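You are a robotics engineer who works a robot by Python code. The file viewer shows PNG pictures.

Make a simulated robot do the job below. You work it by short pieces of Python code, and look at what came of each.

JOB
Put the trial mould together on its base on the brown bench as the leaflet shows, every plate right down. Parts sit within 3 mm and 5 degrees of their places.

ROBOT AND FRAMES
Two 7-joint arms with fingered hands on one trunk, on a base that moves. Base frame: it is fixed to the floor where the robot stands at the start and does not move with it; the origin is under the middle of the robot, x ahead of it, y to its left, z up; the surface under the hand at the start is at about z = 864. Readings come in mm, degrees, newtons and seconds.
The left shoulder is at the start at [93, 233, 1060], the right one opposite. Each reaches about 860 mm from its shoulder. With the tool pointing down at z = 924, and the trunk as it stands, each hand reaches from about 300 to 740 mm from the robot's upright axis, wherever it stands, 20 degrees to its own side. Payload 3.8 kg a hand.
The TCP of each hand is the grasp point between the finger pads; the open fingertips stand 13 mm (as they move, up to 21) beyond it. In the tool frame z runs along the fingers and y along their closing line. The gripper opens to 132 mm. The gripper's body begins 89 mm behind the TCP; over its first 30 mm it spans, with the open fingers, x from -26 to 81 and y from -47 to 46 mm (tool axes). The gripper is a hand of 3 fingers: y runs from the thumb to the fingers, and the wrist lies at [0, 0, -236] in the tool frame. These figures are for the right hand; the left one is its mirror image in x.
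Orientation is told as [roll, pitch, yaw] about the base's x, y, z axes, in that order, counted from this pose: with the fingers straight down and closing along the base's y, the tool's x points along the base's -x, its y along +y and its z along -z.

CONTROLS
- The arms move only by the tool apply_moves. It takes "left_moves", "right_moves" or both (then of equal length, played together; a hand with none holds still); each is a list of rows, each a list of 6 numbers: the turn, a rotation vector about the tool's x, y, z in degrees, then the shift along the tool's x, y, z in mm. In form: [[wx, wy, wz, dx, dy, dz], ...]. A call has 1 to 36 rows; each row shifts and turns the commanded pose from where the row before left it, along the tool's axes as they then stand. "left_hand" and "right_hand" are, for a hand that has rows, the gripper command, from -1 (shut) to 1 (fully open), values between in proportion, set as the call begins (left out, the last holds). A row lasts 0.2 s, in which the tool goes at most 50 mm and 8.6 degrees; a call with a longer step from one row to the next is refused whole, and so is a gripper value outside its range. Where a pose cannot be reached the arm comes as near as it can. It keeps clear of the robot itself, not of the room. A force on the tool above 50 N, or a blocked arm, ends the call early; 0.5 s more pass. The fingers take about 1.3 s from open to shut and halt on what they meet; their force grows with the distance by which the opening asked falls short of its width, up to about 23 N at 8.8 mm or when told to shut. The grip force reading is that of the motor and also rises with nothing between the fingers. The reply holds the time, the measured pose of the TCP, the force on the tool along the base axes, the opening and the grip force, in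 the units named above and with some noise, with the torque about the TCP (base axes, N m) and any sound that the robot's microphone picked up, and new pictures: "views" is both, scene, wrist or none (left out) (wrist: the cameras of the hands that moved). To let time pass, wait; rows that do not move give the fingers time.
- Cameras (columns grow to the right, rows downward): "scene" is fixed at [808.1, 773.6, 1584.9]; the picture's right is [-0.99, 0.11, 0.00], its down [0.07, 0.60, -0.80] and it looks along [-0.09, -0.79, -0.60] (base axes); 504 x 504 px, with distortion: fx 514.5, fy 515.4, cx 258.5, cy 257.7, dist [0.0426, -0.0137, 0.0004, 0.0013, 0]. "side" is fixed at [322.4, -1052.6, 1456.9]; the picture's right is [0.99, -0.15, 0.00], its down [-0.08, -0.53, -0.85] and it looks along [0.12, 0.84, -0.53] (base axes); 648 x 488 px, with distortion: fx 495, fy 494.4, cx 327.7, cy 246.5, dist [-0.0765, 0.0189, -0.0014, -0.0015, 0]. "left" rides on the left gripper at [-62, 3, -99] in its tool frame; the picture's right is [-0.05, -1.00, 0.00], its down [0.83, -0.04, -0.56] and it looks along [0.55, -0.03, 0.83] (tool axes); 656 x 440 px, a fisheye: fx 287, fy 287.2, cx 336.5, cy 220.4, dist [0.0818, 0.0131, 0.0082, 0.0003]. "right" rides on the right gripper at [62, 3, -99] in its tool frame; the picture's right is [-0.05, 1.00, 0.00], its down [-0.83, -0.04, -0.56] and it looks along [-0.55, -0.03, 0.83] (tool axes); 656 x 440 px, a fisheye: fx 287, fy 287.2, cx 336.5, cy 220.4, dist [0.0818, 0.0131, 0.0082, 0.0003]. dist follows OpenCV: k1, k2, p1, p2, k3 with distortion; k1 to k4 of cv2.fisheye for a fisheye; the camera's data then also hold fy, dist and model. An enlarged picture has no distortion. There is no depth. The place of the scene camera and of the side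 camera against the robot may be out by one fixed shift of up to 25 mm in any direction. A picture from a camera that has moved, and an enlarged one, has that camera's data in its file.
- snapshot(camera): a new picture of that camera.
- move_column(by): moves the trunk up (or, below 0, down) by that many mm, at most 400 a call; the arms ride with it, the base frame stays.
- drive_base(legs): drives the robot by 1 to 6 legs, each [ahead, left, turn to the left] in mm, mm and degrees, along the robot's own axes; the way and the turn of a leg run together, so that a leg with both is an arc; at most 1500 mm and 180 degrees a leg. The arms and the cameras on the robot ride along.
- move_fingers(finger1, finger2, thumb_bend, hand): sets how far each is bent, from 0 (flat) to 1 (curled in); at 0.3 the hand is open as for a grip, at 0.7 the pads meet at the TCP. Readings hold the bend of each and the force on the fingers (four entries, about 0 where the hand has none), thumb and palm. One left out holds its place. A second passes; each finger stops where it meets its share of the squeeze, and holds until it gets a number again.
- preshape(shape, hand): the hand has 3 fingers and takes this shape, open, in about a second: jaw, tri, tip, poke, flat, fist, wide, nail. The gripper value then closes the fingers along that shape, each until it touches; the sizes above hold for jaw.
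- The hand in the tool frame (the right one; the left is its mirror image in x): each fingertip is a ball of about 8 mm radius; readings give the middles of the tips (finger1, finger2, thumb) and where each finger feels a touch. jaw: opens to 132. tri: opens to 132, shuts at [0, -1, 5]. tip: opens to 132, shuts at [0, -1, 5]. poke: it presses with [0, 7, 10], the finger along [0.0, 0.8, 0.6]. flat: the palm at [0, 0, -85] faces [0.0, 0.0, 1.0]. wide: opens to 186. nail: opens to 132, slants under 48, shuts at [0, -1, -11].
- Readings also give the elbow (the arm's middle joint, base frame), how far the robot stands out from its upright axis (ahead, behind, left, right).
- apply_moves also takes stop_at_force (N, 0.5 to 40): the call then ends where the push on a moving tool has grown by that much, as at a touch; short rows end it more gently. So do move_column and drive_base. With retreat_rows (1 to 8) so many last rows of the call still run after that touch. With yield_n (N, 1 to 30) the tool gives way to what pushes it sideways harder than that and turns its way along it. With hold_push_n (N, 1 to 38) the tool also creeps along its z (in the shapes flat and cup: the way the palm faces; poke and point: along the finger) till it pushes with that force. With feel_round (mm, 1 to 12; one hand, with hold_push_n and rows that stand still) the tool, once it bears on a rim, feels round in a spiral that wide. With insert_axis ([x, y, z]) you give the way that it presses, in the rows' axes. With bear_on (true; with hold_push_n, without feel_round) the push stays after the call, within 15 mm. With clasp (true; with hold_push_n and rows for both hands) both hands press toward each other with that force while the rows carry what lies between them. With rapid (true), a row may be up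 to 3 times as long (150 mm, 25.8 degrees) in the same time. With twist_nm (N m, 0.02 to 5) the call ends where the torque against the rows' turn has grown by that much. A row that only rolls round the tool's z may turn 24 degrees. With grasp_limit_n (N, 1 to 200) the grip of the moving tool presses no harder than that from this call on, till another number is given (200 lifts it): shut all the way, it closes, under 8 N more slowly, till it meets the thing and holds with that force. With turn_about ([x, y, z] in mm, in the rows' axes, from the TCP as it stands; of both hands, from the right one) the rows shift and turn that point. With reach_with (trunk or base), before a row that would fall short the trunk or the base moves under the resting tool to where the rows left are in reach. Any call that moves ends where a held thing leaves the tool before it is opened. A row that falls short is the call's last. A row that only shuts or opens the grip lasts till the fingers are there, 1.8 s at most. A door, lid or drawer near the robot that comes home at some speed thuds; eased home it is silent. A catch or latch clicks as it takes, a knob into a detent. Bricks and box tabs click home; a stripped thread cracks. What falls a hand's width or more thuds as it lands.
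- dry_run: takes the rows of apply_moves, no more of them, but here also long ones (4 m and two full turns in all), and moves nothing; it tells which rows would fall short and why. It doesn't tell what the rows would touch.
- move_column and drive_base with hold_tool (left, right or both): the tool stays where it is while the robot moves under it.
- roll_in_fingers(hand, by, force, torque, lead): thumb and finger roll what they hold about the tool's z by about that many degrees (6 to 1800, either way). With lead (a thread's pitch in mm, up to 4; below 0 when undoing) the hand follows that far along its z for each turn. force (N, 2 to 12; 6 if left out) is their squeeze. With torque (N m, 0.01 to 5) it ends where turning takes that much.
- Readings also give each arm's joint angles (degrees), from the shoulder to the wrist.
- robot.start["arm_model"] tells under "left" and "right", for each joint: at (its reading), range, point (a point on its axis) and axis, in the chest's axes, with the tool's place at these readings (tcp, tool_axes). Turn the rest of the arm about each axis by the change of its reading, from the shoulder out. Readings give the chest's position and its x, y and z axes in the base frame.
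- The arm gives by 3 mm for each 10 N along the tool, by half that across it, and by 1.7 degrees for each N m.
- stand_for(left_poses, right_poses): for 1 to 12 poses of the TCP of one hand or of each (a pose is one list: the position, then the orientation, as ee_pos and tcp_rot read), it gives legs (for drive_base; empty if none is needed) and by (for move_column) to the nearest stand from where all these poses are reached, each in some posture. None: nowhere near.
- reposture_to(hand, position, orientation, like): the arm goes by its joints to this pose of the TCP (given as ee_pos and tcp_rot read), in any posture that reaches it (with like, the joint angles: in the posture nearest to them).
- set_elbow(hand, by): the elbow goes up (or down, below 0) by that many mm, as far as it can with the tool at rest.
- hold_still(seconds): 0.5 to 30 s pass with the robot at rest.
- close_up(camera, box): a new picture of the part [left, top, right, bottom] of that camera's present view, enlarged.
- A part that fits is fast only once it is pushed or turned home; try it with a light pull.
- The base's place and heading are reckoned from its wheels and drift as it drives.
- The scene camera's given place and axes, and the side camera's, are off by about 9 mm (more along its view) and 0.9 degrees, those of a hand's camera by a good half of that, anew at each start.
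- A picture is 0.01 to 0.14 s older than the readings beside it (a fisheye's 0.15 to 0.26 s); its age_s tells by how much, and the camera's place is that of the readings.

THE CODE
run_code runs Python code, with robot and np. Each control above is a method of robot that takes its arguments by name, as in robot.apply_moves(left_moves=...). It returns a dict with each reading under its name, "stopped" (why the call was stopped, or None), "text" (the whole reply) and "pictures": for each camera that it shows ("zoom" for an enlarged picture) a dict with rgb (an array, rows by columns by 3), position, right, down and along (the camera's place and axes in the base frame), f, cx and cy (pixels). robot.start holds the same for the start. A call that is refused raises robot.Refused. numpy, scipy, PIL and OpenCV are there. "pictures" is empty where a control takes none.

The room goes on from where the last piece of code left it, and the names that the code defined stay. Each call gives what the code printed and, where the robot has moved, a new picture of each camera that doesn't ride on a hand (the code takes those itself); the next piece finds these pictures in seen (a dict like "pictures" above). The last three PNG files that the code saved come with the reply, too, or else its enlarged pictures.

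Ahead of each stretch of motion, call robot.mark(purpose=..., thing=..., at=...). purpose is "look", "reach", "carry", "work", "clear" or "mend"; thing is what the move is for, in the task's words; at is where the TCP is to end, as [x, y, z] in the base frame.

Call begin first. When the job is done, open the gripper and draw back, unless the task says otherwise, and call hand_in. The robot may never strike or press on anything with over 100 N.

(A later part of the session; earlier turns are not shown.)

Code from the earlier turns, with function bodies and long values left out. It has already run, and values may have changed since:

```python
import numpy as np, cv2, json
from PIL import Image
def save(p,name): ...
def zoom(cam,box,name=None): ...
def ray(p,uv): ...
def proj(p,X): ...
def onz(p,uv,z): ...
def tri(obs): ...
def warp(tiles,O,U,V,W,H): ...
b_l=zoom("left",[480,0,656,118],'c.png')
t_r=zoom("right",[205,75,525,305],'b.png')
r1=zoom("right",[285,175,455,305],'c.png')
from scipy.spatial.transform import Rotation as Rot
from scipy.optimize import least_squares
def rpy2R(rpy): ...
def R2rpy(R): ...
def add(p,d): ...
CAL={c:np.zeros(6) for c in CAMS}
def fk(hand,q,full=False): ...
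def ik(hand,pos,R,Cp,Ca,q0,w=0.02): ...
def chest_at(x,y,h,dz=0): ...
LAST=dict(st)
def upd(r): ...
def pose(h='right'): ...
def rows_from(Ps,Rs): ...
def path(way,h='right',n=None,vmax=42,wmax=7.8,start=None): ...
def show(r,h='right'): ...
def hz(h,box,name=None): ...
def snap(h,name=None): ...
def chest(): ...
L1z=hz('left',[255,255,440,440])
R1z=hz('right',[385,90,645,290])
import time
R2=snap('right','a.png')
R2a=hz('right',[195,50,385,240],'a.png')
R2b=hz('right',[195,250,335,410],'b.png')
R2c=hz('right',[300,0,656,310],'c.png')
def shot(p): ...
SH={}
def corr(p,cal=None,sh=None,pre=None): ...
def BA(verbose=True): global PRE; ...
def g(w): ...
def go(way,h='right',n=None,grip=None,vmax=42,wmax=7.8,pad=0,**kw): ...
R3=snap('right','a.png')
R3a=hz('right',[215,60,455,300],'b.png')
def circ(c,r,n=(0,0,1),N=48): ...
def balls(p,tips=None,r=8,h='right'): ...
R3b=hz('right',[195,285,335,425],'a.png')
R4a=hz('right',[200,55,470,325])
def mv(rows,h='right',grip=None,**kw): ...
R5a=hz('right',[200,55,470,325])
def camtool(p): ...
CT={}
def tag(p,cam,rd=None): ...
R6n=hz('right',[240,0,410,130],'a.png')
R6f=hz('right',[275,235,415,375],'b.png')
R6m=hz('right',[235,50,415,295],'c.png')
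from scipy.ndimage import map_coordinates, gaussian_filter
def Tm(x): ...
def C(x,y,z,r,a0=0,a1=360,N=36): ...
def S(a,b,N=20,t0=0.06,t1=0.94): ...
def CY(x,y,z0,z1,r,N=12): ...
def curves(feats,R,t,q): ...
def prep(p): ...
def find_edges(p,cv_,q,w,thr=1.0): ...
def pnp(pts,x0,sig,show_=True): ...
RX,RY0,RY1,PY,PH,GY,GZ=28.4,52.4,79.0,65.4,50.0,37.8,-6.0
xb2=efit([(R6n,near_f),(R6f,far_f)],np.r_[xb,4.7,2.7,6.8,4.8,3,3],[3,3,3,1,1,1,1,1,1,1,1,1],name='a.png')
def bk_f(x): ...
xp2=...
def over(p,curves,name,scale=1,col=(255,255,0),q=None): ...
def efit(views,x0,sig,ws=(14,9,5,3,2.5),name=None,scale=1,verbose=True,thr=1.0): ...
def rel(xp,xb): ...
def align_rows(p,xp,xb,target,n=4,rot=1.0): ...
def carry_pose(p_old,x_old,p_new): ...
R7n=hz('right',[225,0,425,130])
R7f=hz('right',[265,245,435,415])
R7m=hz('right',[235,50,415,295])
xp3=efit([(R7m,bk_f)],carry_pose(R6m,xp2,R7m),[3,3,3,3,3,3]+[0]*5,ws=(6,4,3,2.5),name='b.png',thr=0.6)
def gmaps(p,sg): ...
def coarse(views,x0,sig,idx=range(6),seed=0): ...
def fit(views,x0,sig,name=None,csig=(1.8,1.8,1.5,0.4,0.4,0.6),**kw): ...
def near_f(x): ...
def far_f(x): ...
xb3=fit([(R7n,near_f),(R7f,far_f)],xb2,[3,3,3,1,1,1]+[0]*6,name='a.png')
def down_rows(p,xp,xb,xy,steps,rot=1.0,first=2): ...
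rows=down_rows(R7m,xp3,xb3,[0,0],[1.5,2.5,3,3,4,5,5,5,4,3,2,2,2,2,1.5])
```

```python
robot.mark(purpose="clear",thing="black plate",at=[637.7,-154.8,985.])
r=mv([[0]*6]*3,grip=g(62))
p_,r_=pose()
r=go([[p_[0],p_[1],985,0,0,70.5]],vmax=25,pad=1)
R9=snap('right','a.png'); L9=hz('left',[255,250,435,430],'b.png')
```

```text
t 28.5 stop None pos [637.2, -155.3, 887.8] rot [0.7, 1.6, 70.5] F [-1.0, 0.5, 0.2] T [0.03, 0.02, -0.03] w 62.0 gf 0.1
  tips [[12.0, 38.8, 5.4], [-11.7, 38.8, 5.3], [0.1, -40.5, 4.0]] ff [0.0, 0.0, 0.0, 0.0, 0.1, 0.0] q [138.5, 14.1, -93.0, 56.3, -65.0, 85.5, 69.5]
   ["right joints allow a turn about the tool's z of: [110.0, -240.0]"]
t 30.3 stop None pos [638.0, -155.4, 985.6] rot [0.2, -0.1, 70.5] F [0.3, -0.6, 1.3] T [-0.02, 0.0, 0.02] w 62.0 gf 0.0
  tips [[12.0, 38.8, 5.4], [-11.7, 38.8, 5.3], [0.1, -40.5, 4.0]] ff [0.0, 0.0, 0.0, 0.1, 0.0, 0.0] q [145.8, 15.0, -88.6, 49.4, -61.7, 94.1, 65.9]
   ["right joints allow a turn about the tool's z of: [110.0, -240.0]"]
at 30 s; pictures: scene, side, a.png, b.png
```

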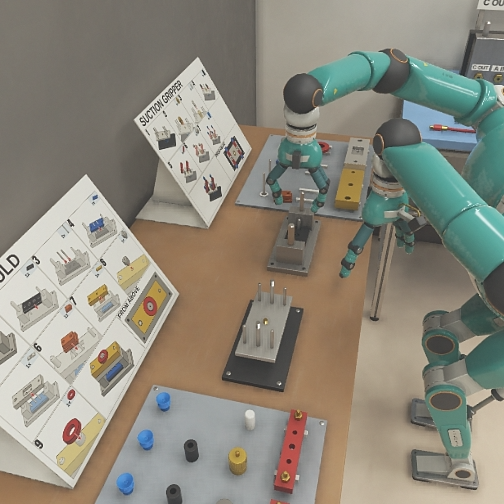

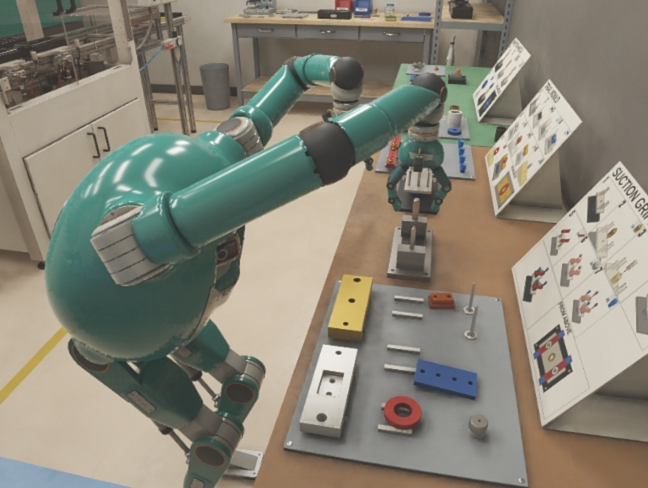

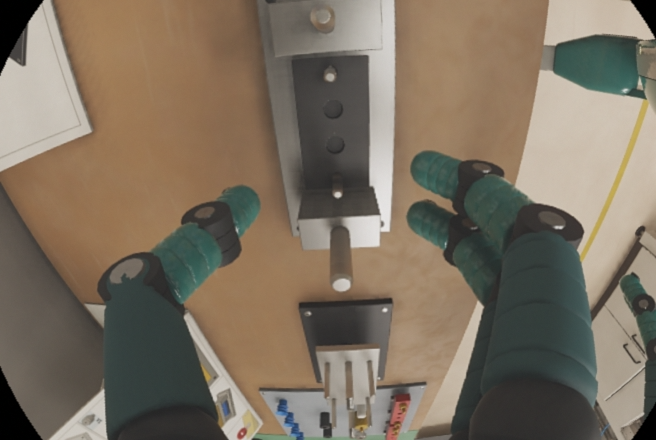

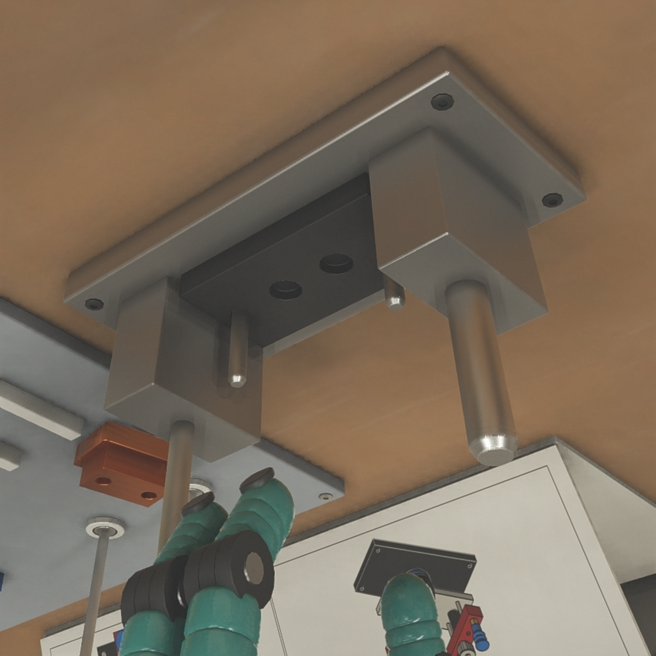

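```python
NOM={'right':np.array([62,3,-99.]),'left':np.array([-62,3,-99.])}
def setpose(p,pos,rpy):
    p['Rt']=rpy2R(rpy); p['tcp']=np.array(pos,float); h=p['cam']; Rc=p['Rt']@CT[h][0]
    p['position']=p['tcp']+p['Rt']@NOM[h]; p['right'],p['down'],p['along']=Rc.T; return p
def tag(p,cam,rd=None):
    p['cam']=cam
    if cam in('left','right'): setpose(p,LAST[cam+'_ee_pos'],LAST[cam+'_tcp_rot'])
    return p
BP={'PB':(0,PY,PH),'PS':(0,-PY,PH),'rM_HP':(RX,-RY0+.3,0),'rM_LP':(-RX,-RY0+.3,0),'rP_HP':(RX,RY1,0),'rP_LP':(-RX,RY1,0)}
def synth(p,x,names):
    R,t=Tm(x); return {n:proj(corr(p),R@np.array(BP[n])+t)[0] for n in names}
new=[(R6n,synth(R6n,xb2,['PS','rM_HP','rM_LP'])),(R6f,synth(R6f,xb2,['PB','rP_HP','rP_LP'])),(R7n,synth(R7n,xb3,['PS','rM_HP','rM_LP'])),(R7f,synth(R7f,xb3,['PB','rP_HP','rP_LP']))]
for p in (r1,t_r,b_l,L1z,R1z,R2,R2a,R2b,R2c,R3,R3a,R3b,R4a,R5a): setpose(p,p['tcp'],R2rpy(p['Rt']))
for p in (R6n,R6f,R6m): setpose(p,[638.5,-154.7,946.2],[0.2,0.3,70.1])
for p in (R7n,R7f,R7m): setpose(p,[636.4,-155.8,928.8],[0.9,1.1,71.0])
for p,d in new: add(p,d)
add(R4a,dict(bk3=(306,130),bk2=(317.5,276.5),bk1=(325,395.5),bk0=(331,487.5),or0=(121,596)))
SH.clear()
P=BA(['bk0','bk3','PB','PS','gM','gP','t0','t1','t2','pinA','pinB','scHP'])
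R9a=hz('right',[255,0,410,155]); R9b=hz('right',[260,140,420,300]); tag(L9,'left')
```

```text
{'side': array([ 0.53,  0.04,  0.55,  1.27, -4.59,  3.16]), 'scene': array([ 1.65, -0.6 ,  0.76, -1.71,  0.79,  4.59]), 'right': array([-0.38,  0.18,  0.25, -4.21,  0.22,  2.71]), 'left': array([ 0.09,  0.04,  0.39, -5.76,  3.4 , -1.01])} pre [-1.38  0.1   0.14] rms 0.6309113845453369 sd right [0.09 0.09 0.09 0.59 0.64 2.86]
left [507.4 -14.2 987.1] [-0.01  0.01 -0.04 -0.06 -0.1   0.02]
left [519.9  44.2 980.2] [-0.   -0.01  0.01 -0.2   0.04  0.  ]
right [ 271.2 -712.8 1171.4] [ 0.01  0.01  0.17 -0.04  0.07 -0.04]
right [ 345.2 -500.1 1171.9] [-0.01  0.03  0.04  0.04  0.1  -0.06]
right [ 585.7 -438.7 1009.4] [ 0.02  0.01 -0.43 -0.24 -2.28  0.08]
right [ 589.3 -432.2  888.6] [ 0.01 -0.   -0.02  0.04  0.3   1.64]
right [ 590.6 -434.9  926.9] [-0.02 -0.07  0.01  0.18  0.01  0.63]
right [ 636.4 -155.8  928.8] [-0.02  0.04 -0.03  0.04  0.56 -0.73]
right [ 638.5 -154.7  946.2] [ 0.1   0.04 -0.01  0.22 -0.29 -1.18]
PB [658.27 -96.86 966.47] [1.3, 1.0, 1.1, 0.6, 0.3, 0.2]
PS [ 614.87 -220.82  966.08] [1.3, 0.7, 1.2, 0.4, 2.6, 0.6, 0.2, 0.2]
bk0 [ 581.06 -398.04  884.01] [0.5, 0.4, 0.1, 0.4, 0.1, 0.6]
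bk3 [ 601.63 -470.81  877.17] [0.5, 0.5, 0.5, 0.7, 0.4, 0.2]
gM [ 624.1  -194.23  910.32] [0.8, 0.0, 0.8, 1.3]
gP [ 648.97 -122.57  910.03] [0.7, 0.3, 0.8, 1.5]
pinA [ 686.9  -377.49  933.57] [0.6, 0.7, 0.5, 0.6]
pinB [ 663.95 -443.18  933.8 ] [0.6, 1.3, 1.2, 0.7, 0.5, 0.7]
scHP [699.43 -85.58 873.09] [0.7, 0.6, 0.3, 0.2, 0.2, 0.7]
t0 [ 330.24 -619.53  867.13] [0.2, 0.2, 0.5]
t1 [ 626.37 -723.47  867.12] [0.8, 0.2, 1.0, 0.5]
t2 [ 756.13 -352.23  867.12] [0.8, 1.1, 0.1, 1.0]
at 30 s; pictures: 104_zoom.png, 105_zoom.png
```

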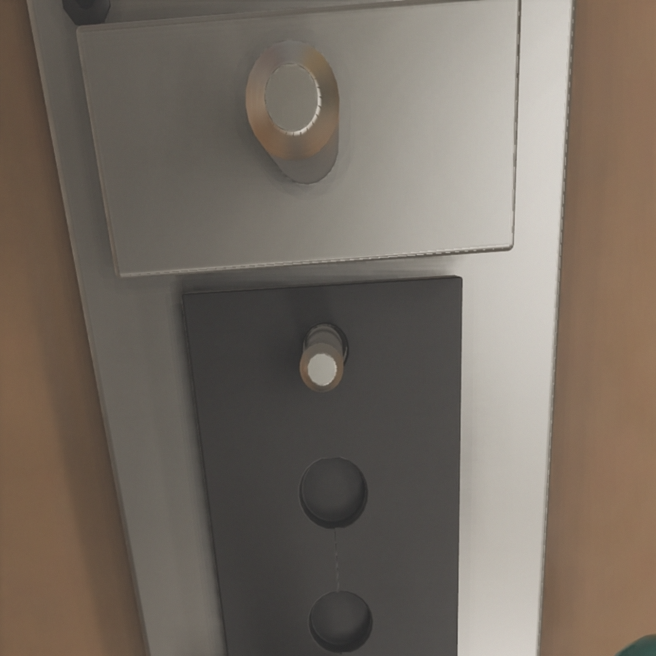

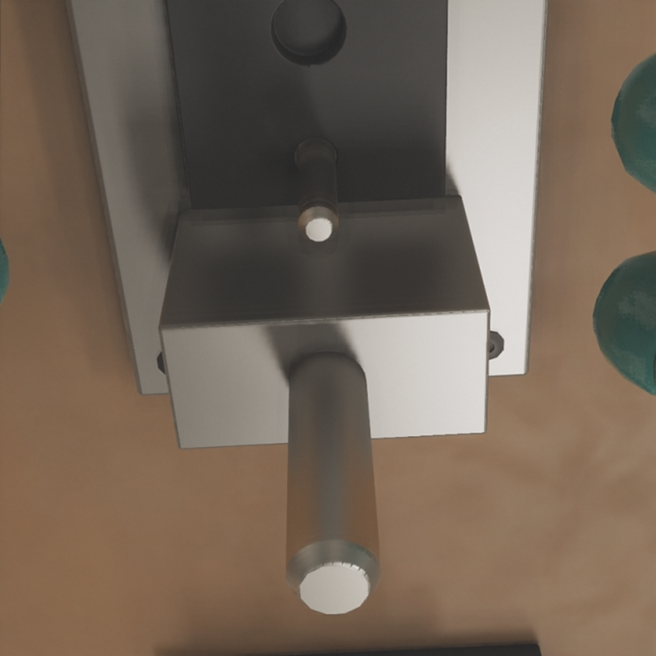

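```python
xb9=fit([(R9a,near_f),(R9b,far_f)],xb3,[3,3,3,1,1,1]+[0]*6,name='a.png')
def left_f(x):
    rs,fs,rb,fb,c1_,c2_=x[6:12]
    return [C(0,PY,PH,fb),CY(0,PY,3,PH-c2_,rb),CY(0,-PY,8,PH-c1_,rs),S((-RX,RY1,0),(RX,RY1,0)),S((-RX,RY1,0),(-RX,RY0,0)),S((-RX,RY0,0),(-RX,RY0,-40)),S((RX,RY1,0),(RX,RY1,-40)),S((RX,RY1,0),(RX,RY0+8,0)),S((-RX,-RY0,0),(-RX,-RY1,0)),S((-RX,-RY1,0),(-RX,-RY1,-40)),S((-RX,-RY0,0),(RX,-RY0,0)),S((RX,-RY0,0),(RX,-RY0,-20))],x[:6]
xbl=fit([(L9,left_f)],xb9,[3,3,3,1,1,1]+[0]*6,name='b.png')
def in_base(p,xb):
    """camera expressed in the mould's frame"""
    q=corr(p); R,t=Tm(xb); o=dict(q); o['position']=R.T@(q['position']-t)
    for k in('right','down','along'): o[k]=R.T@q[k]
    return o
qa=in_base(R9a,xb9); ql=in_base(L9,xbl)
for a,b in (((334,493),(286,290)),((341,622),(336,263.5)),((322,370),(237.5,382))):
    print(tri([(qa,a),(ql,b)]))
print('base top corner',tri([(in_base(R9b,xb9),(527,375)),(ql,(447,72))]),tri([(in_base(R9b,xb9),(140,394)),(ql,(585,197))]))
print('plate corner',tri([(qa,(462,278)),(ql,(181,297))]), 'bottom',onz(ql,[(181,276)],-43.5))
```

```text
fit [ 636.72 -158.99  919.01   -0.12   -0.03   70.79    4.43    2.44    6.91    4.87    3.24    3.08] 
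 sd [0.02 0.03 0.06 0.04 0.03 0.01 0.   0.   0.   0.   0.   0.  ] n 186 med 0.24
fit [ 635.13 -156.6   917.79   -0.02    0.65   71.19    4.43    2.44    6.91    4.87    3.24    3.08] 
 sd [0.13 0.19 0.16 0.06 0.15 0.06 0.   0.   0.   0.   0.   0.  ] n 174 med 0.25
(array([ -0.34, -12.95, -33.04]), [0.5, 0.5])
(array([ -0.19,  12.66, -32.99]), [0.4, 0.4])
(array([ -0.22, -37.22,  -6.31]), [0.2, 0.2])
base top corner (array([-44.08,  98.7 , -42.66]), [0.5, 0.5]) (array([ 43.4 ,  98.11, -43.01]), [0.2, 0.2])
plate corner (array([-24.74, -46.79, -33.26]), [0.8, 0.8]) bottom [[-23.58 -48.35 -43.5 ]]
at 30 s; pictures: a.png, b.png
```

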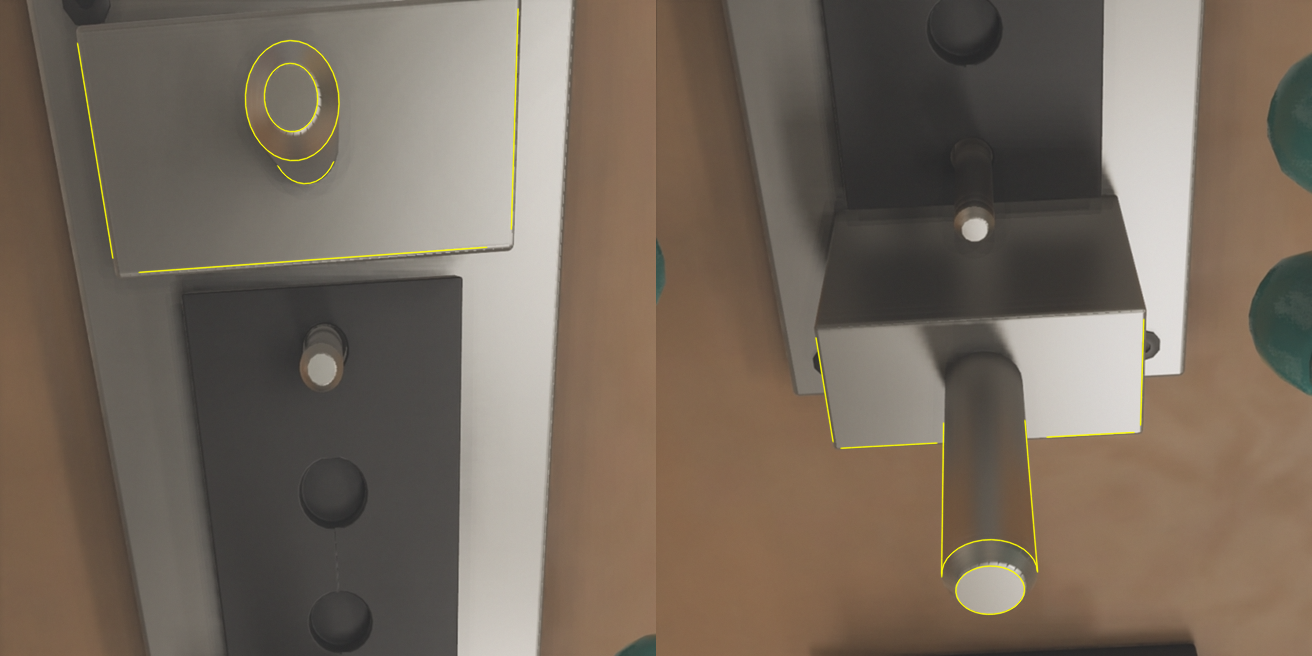

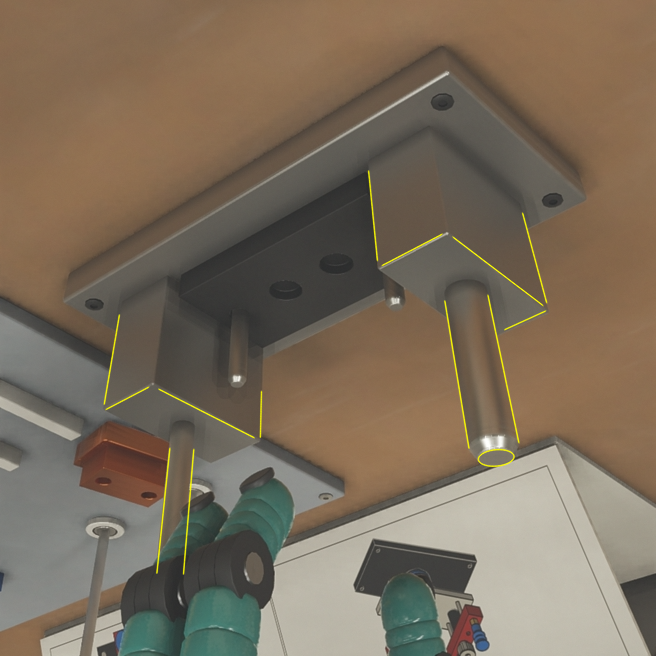

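```python
pA=P['pinA']+[0,0,1.5]
robot.mark(purpose="reach",thing="first ejector pin",at=[float(pA[0]),float(pA[1]),925.])
r=upd(robot.preshape(shape="tri",hand="right")); show(r)
r=go([[655,-235,995,0,0,70.5],[pA[0]-2,pA[1]+12,985,0,0,70.5],[pA[0],pA[1],962,0,0,70.5]],grip=g(28),vmax=36,pad=2)
R10=snap('right','a.png'); R10a=hz('right',[240,50,430,240],'b.png'); h_sc=tag(zoom('scene',[225,120,315,210],'c.png'),'scene')
```

```text
t 31.2 stop None pos [638.2, -155.8, 985.1] rot [0.2, -0.1, 70.4] F [-1.4, -0.2, 0.7] T [-0.03, -0.03, 0.01] w 131.2 gf 0.0
  tips [[12.1, 72.1, 6.4], [-12.0, 71.9, 6.5], [-0.1, -74.1, 5.1]] ff [0.0, 0.0, 0.0, 0.0, 0.0, 0.1] q [145.7, 15.0, -88.6, 49.4, -61.7, 94.0, 65.9]
t 33.9 stop None pos [688.2, -377.7, 962.4] rot [0.2, -0.1, 70.4] F [-0.4, -0.4, -0.5] T [-0.01, 0.0, 0.01] w 27.5 gf 0.0
  tips [[12.3, 20.5, 4.7], [-11.5, 21.8, 5.0], [0.7, -22.6, 3.8]] ff [0.1, 0.0, 0.1, 0.1, 0.0, 0.1] q [136.7, 35.3, -91.1, 50.0, -67.8, 94.6, 44.4]
   ["right joints allow a turn about the tool's z of: [130.0, -210.0]"]
at 34 s; pictures: scene, side, a.png, b.png, c.png
```

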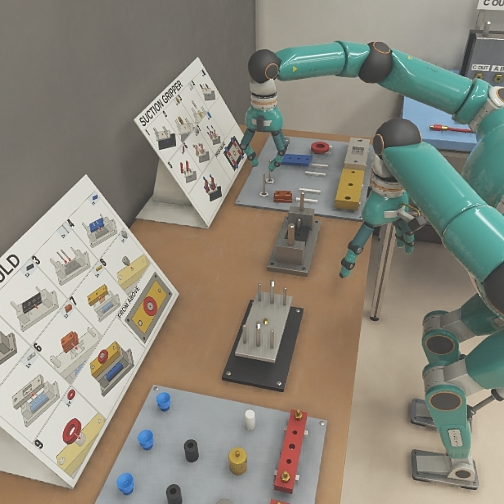

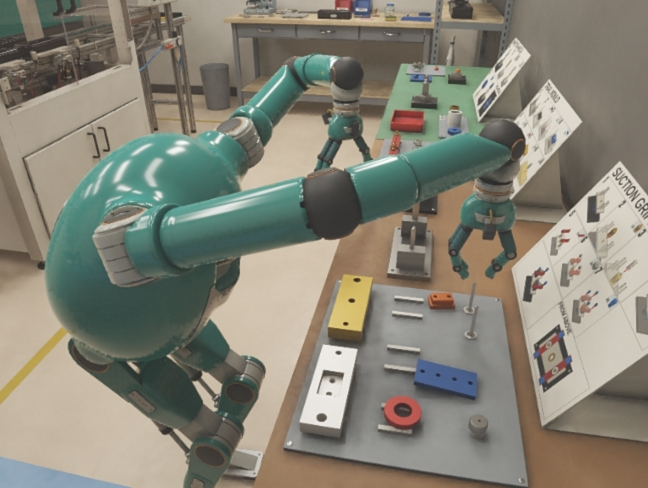

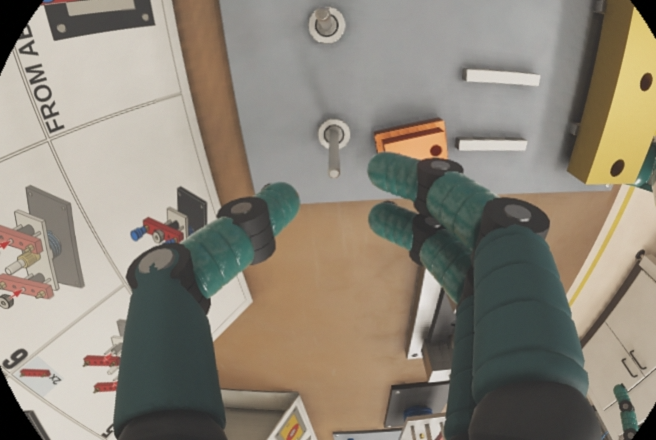

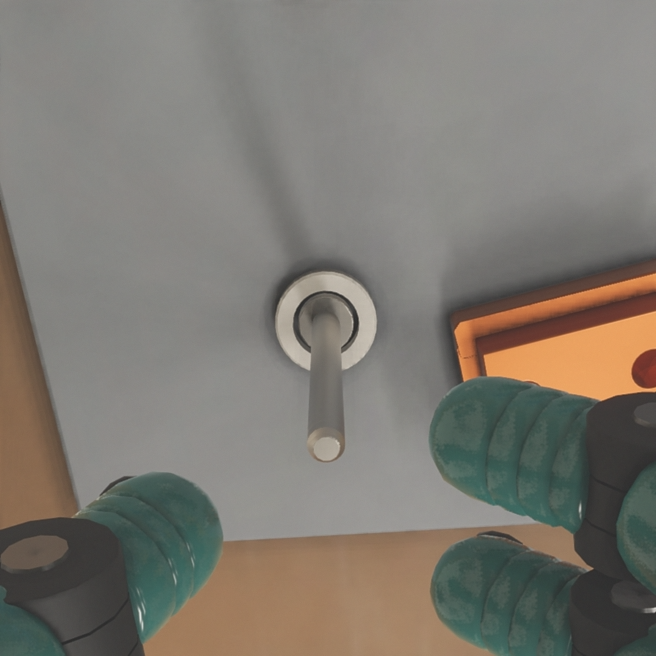

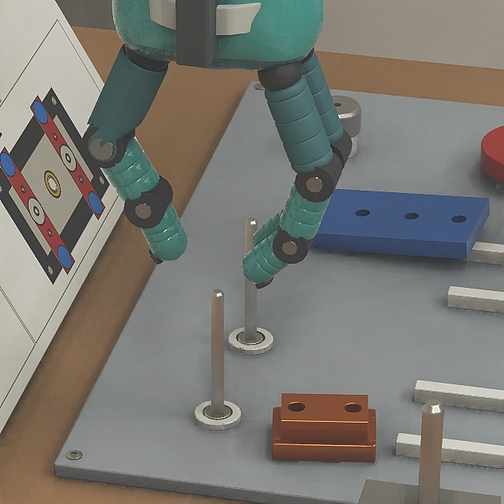

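```python
robot.mark(purpose="look",thing="how the fingertips meet, for the ejector pin",at=[688.,-378.,962.])
r=mv([[0]*6]*4,grip=-1)
print(r['right_bend'])
R11=snap('right','a.png'); R11a=hz('right',[260,115,410,265],'b.png'); h_sc=tag(zoom('side',[420,205,528,286],'c.png'),'side')
```

```text
t 35.8 stop None pos [688.3, -377.3, 962.4] rot [0.2, -0.1, 70.4] F [0.1, 0.5, 0.1] T [-0.03, -0.02, -0.03] w 0.0 gf 22.7
  tips [[12.2, 1.7, 4.5], [-11.8, 2.1, 4.3], [-0.5, -0.9, 1.6]] ff [0.0, 0.0, 0.0, 0.0, 0.1, 0.1] q [136.7, 35.2, -91.1, 50.0, -67.8, 94.6, 44.4]
   ["right joints allow a turn about the tool's z of: [130.0, -210.0]"]
[0.73, 0.73, 0.71]
at 36 s; pictures: scene, side, a.png, b.png, c.png
```

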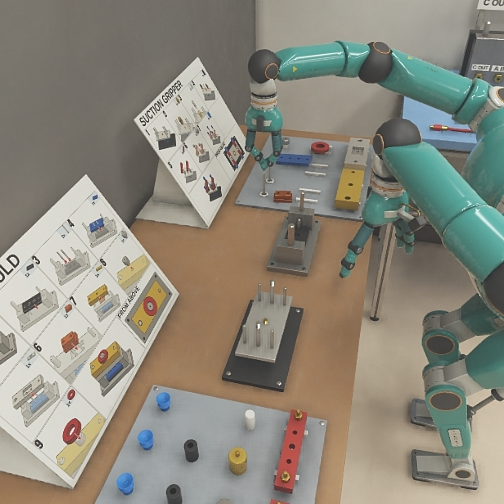

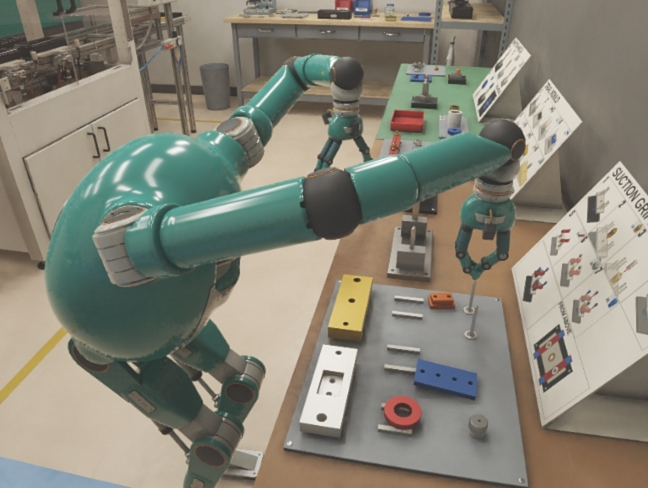

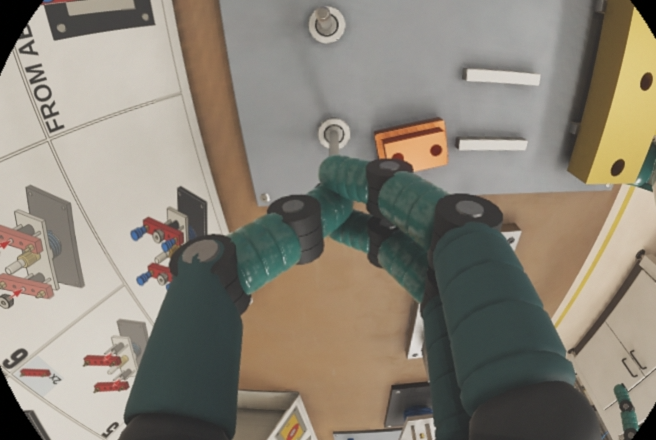

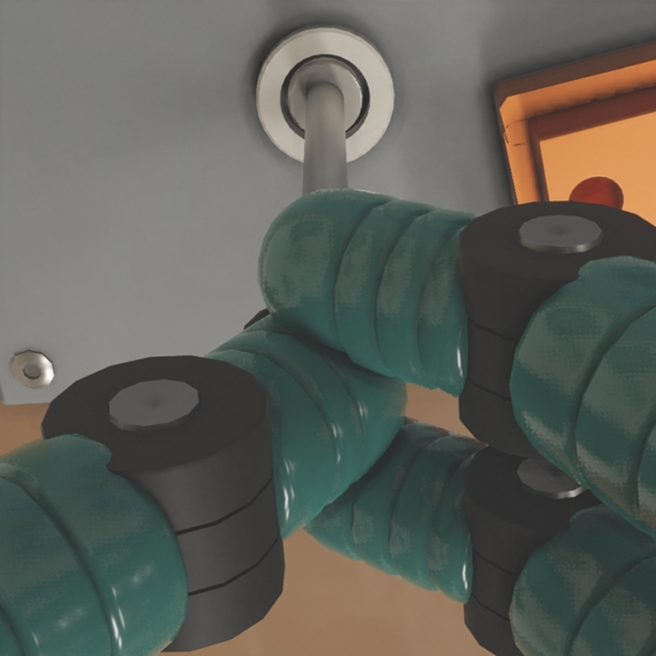

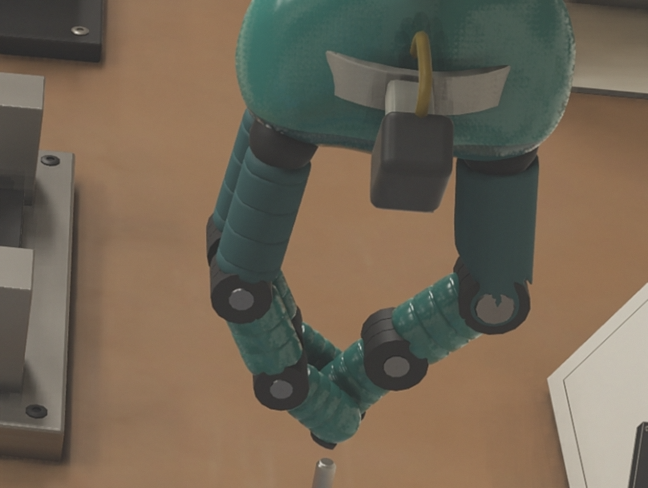

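```python
def to_tool(p):
    q=corr(p); o=dict(q); R,t=p['Rt'],p['tcp']; o['position']=R.T@(q['position']-t)
    for k in('right','down','along'): o[k]=R.T@q[k]
    return o
def fit_ball(p,c0,r0,a0,a1):
    q=to_tool(p); c=np.array(c0,float); r=r0
    def crv(c,r):
        n=c-q['position']; n/=np.linalg.norm(n); a=q['right']-n*(q['right']@n); a/=np.linalg.norm(a); b=np.cross(n,a)
        t=np.radians(np.linspace(a0,a1,40)); return c+r*(np.cos(t)[:,None]*a+np.sin(t)[:,None]*b)
    for w in (16,10,5,3):
        e,n,ok=find_edges(p,[crv(c,r)],q,w,2.0)
        s=least_squares(lambda y:((proj(q,crv(np.r_[y[:2],c0[2]],y[2]))-e)*n).sum(1)[ok],[c[0],c[1],r],loss='cauchy'); c=np.r_[s.x[:2],c0[2]]; r=s.x[2]
    return c,r,crv(c,r)
tips10=[[12.3,20.5,4.7],[-11.5,21.8,5.0],[0.7,-22.6,3.8]]
cv_=[]
for t,(a0,a1),r0 in zip(tips10,[(125,280),(125,250),(-85,50)],[7.3,7.0,8.3]):
    c,r_,k=fit_ball(R10a,t,r0,a0,a1); print(t,c,r_); cv_.append(k)
q=to_tool(R10a); over(R10a,cv_,'a.png',1.4,q=q)
print('plate in tool',R7m['Rt'].T@(efit([(R7m,bk_f)],xp3,[3]*6+[0]*5,ws=(14,8,4,3),thr=0.6)[:3]-R7m['tcp']))
def pin_f(x):
    L,rp,rh,hh=x[6:10]
    return [C(0,0,L,rp-1.2),CY(0,0,12,L-2,rp,20),C(0,0,hh,rh,130,410)],x[:6]
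xpin=fit([(R10a,pin_f)],[pA[0],pA[1],868,0,0,70.4,67,3,6,3.5],[3,3,0,0.3,0.3,0,2,0.3,0.5,0],name='b.png',csig=(1.5,1.5,0.1,0.2,0.2,0.01))
print('pin at grip in tool',R10a['Rt'].T@(Tm(xpin)[0]@[0,0,57]+xpin[:3]-R10a['tcp']))
```

```text
[12.3, 20.5, 4.7] [12.6  20.64  4.7 ] 7.359343830180933
[-11.5, 21.8, 5.0] [-10.16  20.84   5.  ] 7.237213124365756
[0.7, -22.6, 3.8] [  1.36 -22.57   3.8 ] 8.573305430222547
fit [ 635.75 -159.83  925.16    0.25    0.06   70.91   24.74   47.77    4.25    6.73   12.92] 
 sd [0.02 0.02 0.06 0.07 0.22 0.03 0.   0.   0.   0.   0.  ] n 205 med 0.21
plate in tool [ 3.95 -0.76  3.7 ]
fit [ 687.23 -380.2   868.04   -0.15    0.05   70.4    68.17    3.07    6.26    3.5 ] 
 sd [0.08 0.07 0.   0.28 0.08 0.   0.71 0.03 0.06 0.  ] n 66 med 0.47
pin at grip in tool [ 2.6  -0.1  37.36]
at 36 s; pictures: a.png, b.png
```

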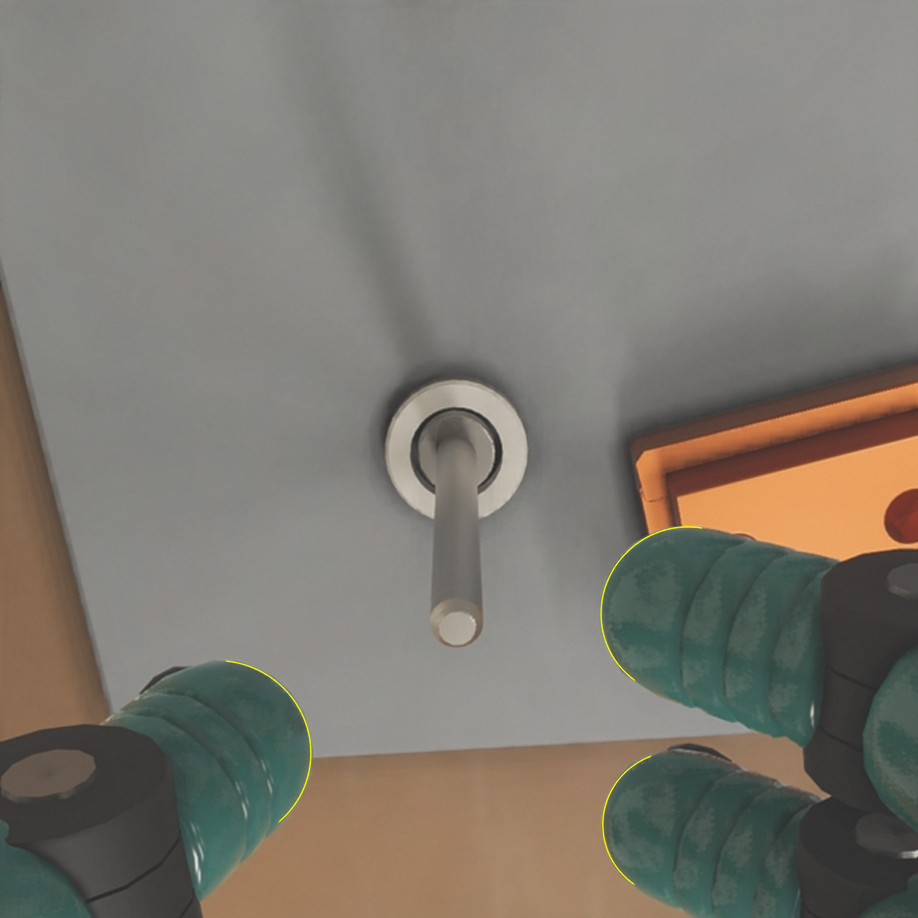

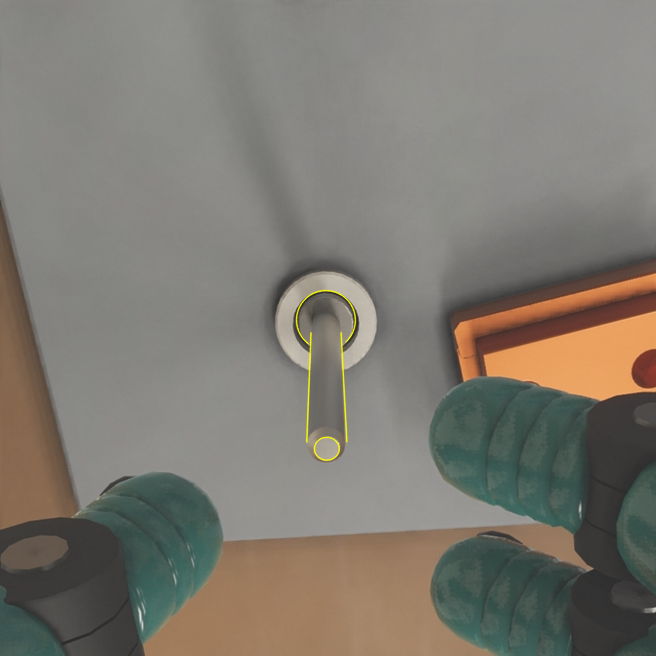

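```python
CAL['right'][5]=0.3
for s in list(SH):
    if s[0]=='right': del SH[s]
for t,(a0,a1),r0 in zip(tips10,[(125,280),(125,250),(-85,50)],[7.3,7.0,8.3]):
    c,r_,k=fit_ball(R10a,t,r0,a0,a1); print(t,c,r_)
xpin=fit([(R10a,pin_f)],xpin,[3,3,0,0.3,0.3,0,2,0.3,0.5,0],csig=(1.5,1.5,0.1,0.2,0.2,0.01))
pt=R10a['Rt'].T@(Tm(xpin)[0]@[0,0,57]+xpin[:3]-R10a['tcp']); print('pin at grip in tool',pt)
d=pt-np.array([-6.3,-0.4,4.5]); print(d)
def ease(d,n):
    v=np.minimum(1,np.minimum(np.arange(n)+0.8,n-np.arange(n)-0.4)/1.8); return [list(np.array(d)*x) for x in v/v.sum()]
robot.mark(purpose="reach",thing="first ejector pin",at=[float(x) for x in R10a['tcp']+R10a['Rt']@d])
rows=[[0,0,0,d[0]*a,d[1]*a,d[2]*b] for a,b in zip([.2,.4,.3,.1,0,0,0],[0,.05,.15,.25,.25,.2,.1])]
r=mv(rows+[[0]*6]*2,grip=g(14),grasp_limit_n=6)
R12=snap('right','a.png'); R12a=hz('right',[260,95,410,245],'b.png')
```

```text
[12.3, 20.5, 4.7] [11.54 21.09  4.7 ] 7.56445249167022
[-11.5, 21.8, 5.0] [-11.78  21.26   5.  ] 7.4124624539997885
[0.7, -22.6, 3.8] [ -0.03 -23.23   3.8 ] 8.82014510659891
fit [ 687.5  -379.55  868.     -0.16    0.02   70.4    68.96    3.11    6.32    3.5 ] 
 sd [0.07 0.08 0.   0.28 0.07 0.   0.71 0.03 0.06 0.  ] n 77 med 0.46
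pin at grip in tool [ 1.88 -0.11 37.4 ]
[ 8.18  0.29 32.9 ]
t 37.7 stop None pos [685.5, -384.7, 930.2] rot [0.2, -0.1, 70.4] F [0.3, -0.4, -0.3] T [0.0, -0.02, 0.0] w 14.3 gf 0.1
  tips [[12.3, 15.1, 5.0], [-12.3, 15.5, 4.6], [0.1, -16.1, 3.6]] ff [0.0, 0.0, 0.0, 0.0, 0.0, 0.0] q [133.8, 37.6, -91.6, 55.3, -69.0, 90.8, 46.1]
   ["right joints allow a turn about the tool's z of: [130.0, -220.0]"]
at 38 s; pictures: scene, side, a.png, b.png
```

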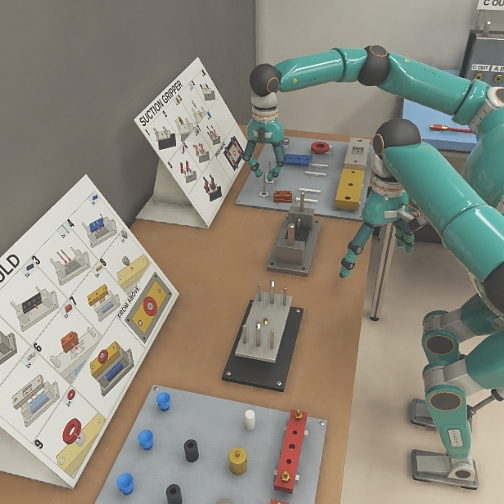

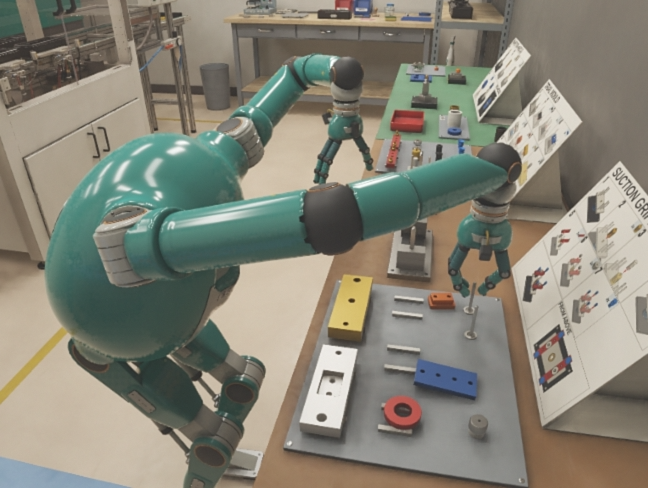

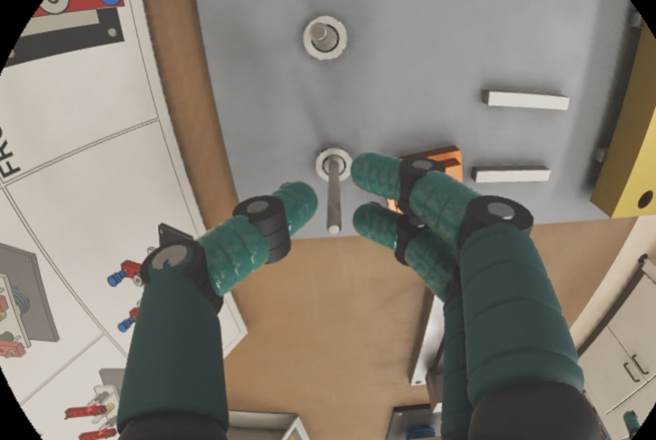

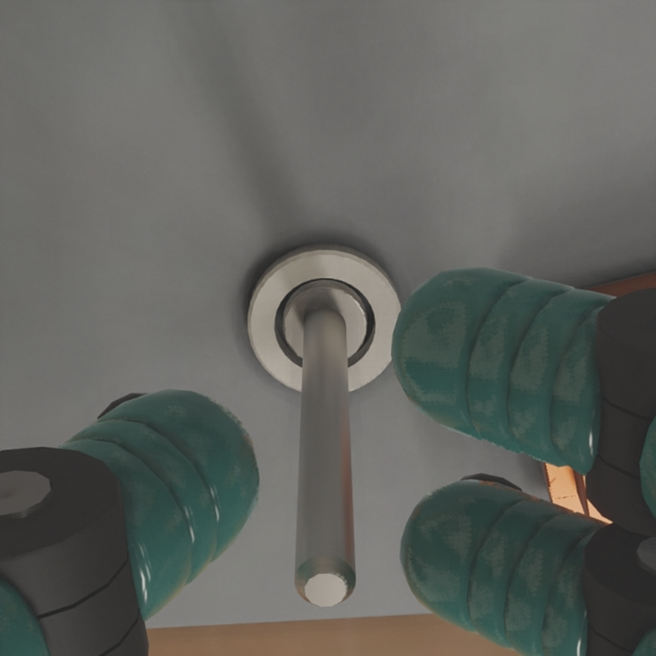

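```python
def pin_f(x):
    L,rp,rh,hh=x[6:10]
    return [C(0,0,L,rp-1.2),CY(0,0,14,L-2,rp,20),C(0,0,hh,rh,140,400)],x[:6]
cv_=[]
for t,(a0,a1),r0 in zip(LAST['right_fingertips'],[(125,280),(125,250),(-85,50)],[7.5,7.4,8.7]):
    c,r_,k=fit_ball(R12a,t,r0,a0,a1); print(t,c,r_)
x0=xpin.copy(); x0[7]=3; x0[8]=5.5
xpin2=fit([(R12a,pin_f)],x0,[3,3,1.0,0.15,0.15,0,1,0.3,0.5,0],name='a.png',csig=(1.2,1.2,0.8,0.2,0.2,0.01))
Rp_,tp_=Tm(xpin2)
for z in (0,57,xpin2[6]): print(z,R12a['Rt'].T@(Rp_@[0,0,z]+tp_-R12a['tcp']))
print(LAST['right_bend'])
```

```text
[12.3, 15.1, 5.0] [11.43 14.11  5.  ] 7.386977439143144
[-12.3, 15.5, 4.6] [-11.7   14.51   4.6 ] 7.526875768328244
[0.1, -16.1, 3.6] [ -0.11 -15.71   3.6 ] 8.72488912687051
fit [ 687.94 -379.27  869.94   -0.33    0.19   70.4    69.11    2.91    5.82    3.5 ] 
 sd [0.15 0.36 0.92 0.15 0.05 0.   0.44 0.03 0.07 0.  ] n 63 med 0.15
0 [-5.83 -0.69 60.27]
57 [-6.26 -0.68  3.27]
69.10523791742844 [-6.35 -0.68 -8.84]
[0.66, 0.66, 0.65]
at 38 s; pictures: a.png
```

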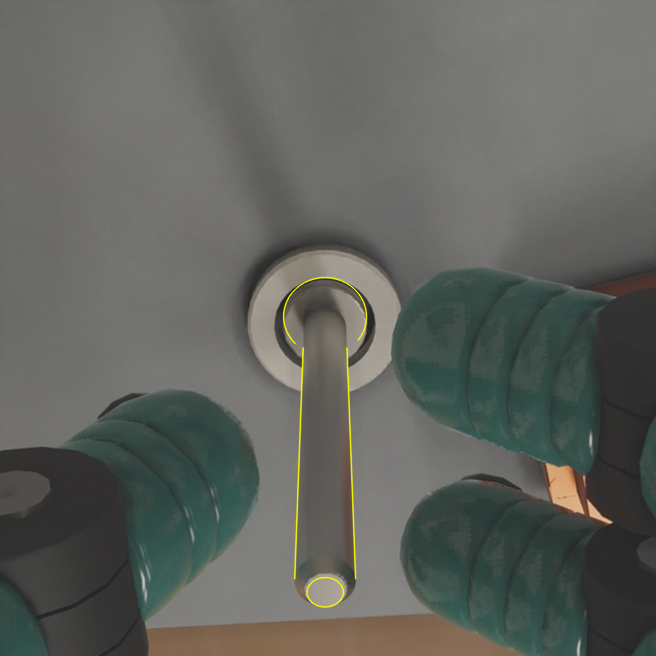

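```python
r=upd(robot.move_fingers(finger2=0.69,thumb_bend=0.68,hand="right")); show(r); print(r['right_bend'])
time.sleep(0.3); R13a=hz('right',[260,95,410,245],'a.png')
```

```text
t 38.7 stop None pos [685.6, -384.7, 930.3] rot [0.2, -0.1, 70.4] F [0.0, 0.2, 0.4] T [-0.03, 0.0, -0.02] w 14.9 gf 0.1
  tips [[12.3, 15.1, 5.0], [-11.8, 10.1, 5.1], [-0.1, -13.3, 4.3]] ff [0.0, 0.1, 0.0, 0.0, 0.0, 0.1] q [133.8, 37.6, -91.6, 55.3, -69.0, 90.8, 46.1]
[0.66, 0.69, 0.67]
at 39 s; pictures: scene, side, a.png
```

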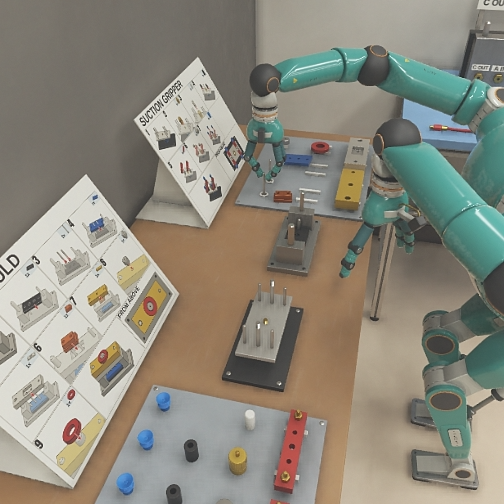

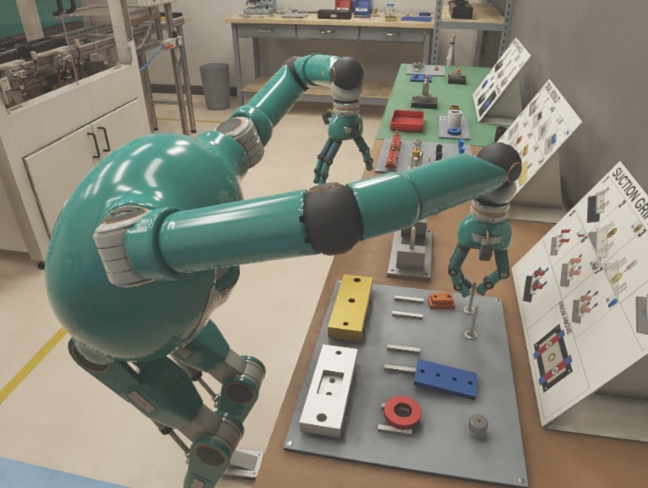

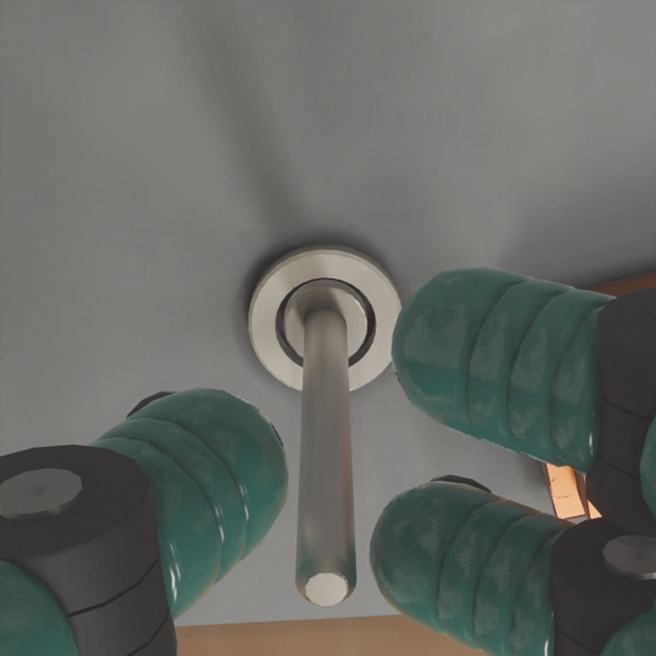

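```python
r=upd(robot.move_fingers(finger2=0.72,thumb_bend=0.705,hand="right")); show(r); print(r['right_bend'])
time.sleep(0.3); R14a=hz('right',[260,95,410,245],'a.png')
```

```text
t 39.7 stop None pos [685.6, -384.6, 930.2] rot [0.2, -0.1, 70.4] F [0.0, -0.5, -0.1] T [-0.04, 0.0, 0.01] w 11.1 gf 3.8
  tips [[12.3, 15.1, 5.0], [-12.5, 5.8, 3.8], [0.4, -8.1, 4.0]] ff [0.0, 3.9, 0.0, 0.0, 3.7, 0.0] q [133.8, 37.6, -91.6, 55.3, -69.0, 90.8, 46.1]
   ['right_touch: [-, [-9.0, 1.0, 3.7], [-4.5, -4.5, 4.1]]']
[0.66, 0.71, 0.7]
at 40 s; pictures: scene, side, a.png
```

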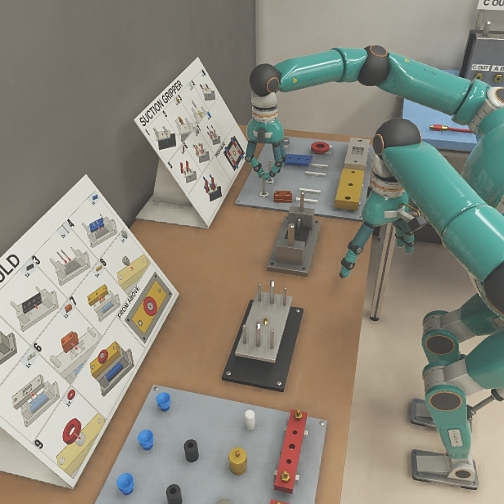

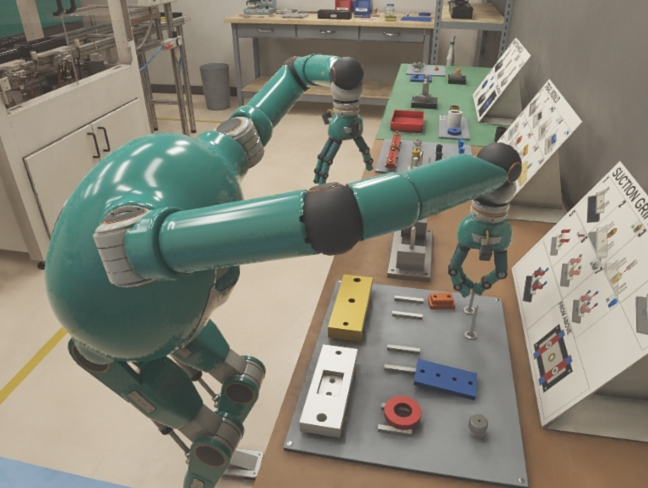

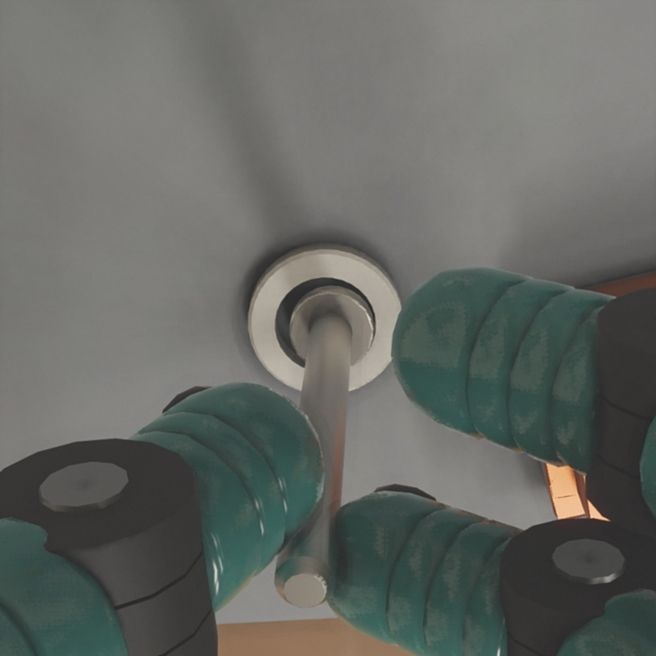

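```python
MC=np.array([636.2,-159.5,918.0]); MY=70.65
V=np.array([np.cos(np.radians(MY)),np.sin(np.radians(MY)),0]); U=np.array([V[1],-V[0],0])
def M(u,v,z): return MC+u*U+v*V+np.array([0,0,z])
T=M(-0.2,12.7-6.3,-33+62+12); print(T)
robot.mark(purpose="carry",thing="first ejector pin",at=[float(T[0]),float(T[1]),943.])
r=mv([[0,0,0,0,0,-x] for x in (2,4,6,8,8,6,3)])
R15a=hz('right',[260,95,410,245],'a.png')
```

```text
[ 638.13 -153.4   959.  ]
t 41.4 stop None pos [684.9, -384.1, 966.6] rot [0.1, -0.2, 70.4] F [0.4, -0.7, -0.7] T [0.0, -0.02, 0.0] w 11.1 gf 3.7
  tips [[12.3, 15.1, 5.0], [-12.5, 5.8, 3.8], [0.4, -8.1, 4.0]] ff [0.1, 3.8, 0.1, 0.0, 3.7, 0.1] q [136.6, 36.7, -90.6, 51.3, -68.1, 94.9, 44.3]
   ["right joints allow a turn about the tool's z of: [130.0, -210.0]", 'right_touch: [-, [-9.9, 0.8, 4.2], [-5.0, -3.8, 4.3]]']
at 41 s; pictures: scene, side, a.png
```

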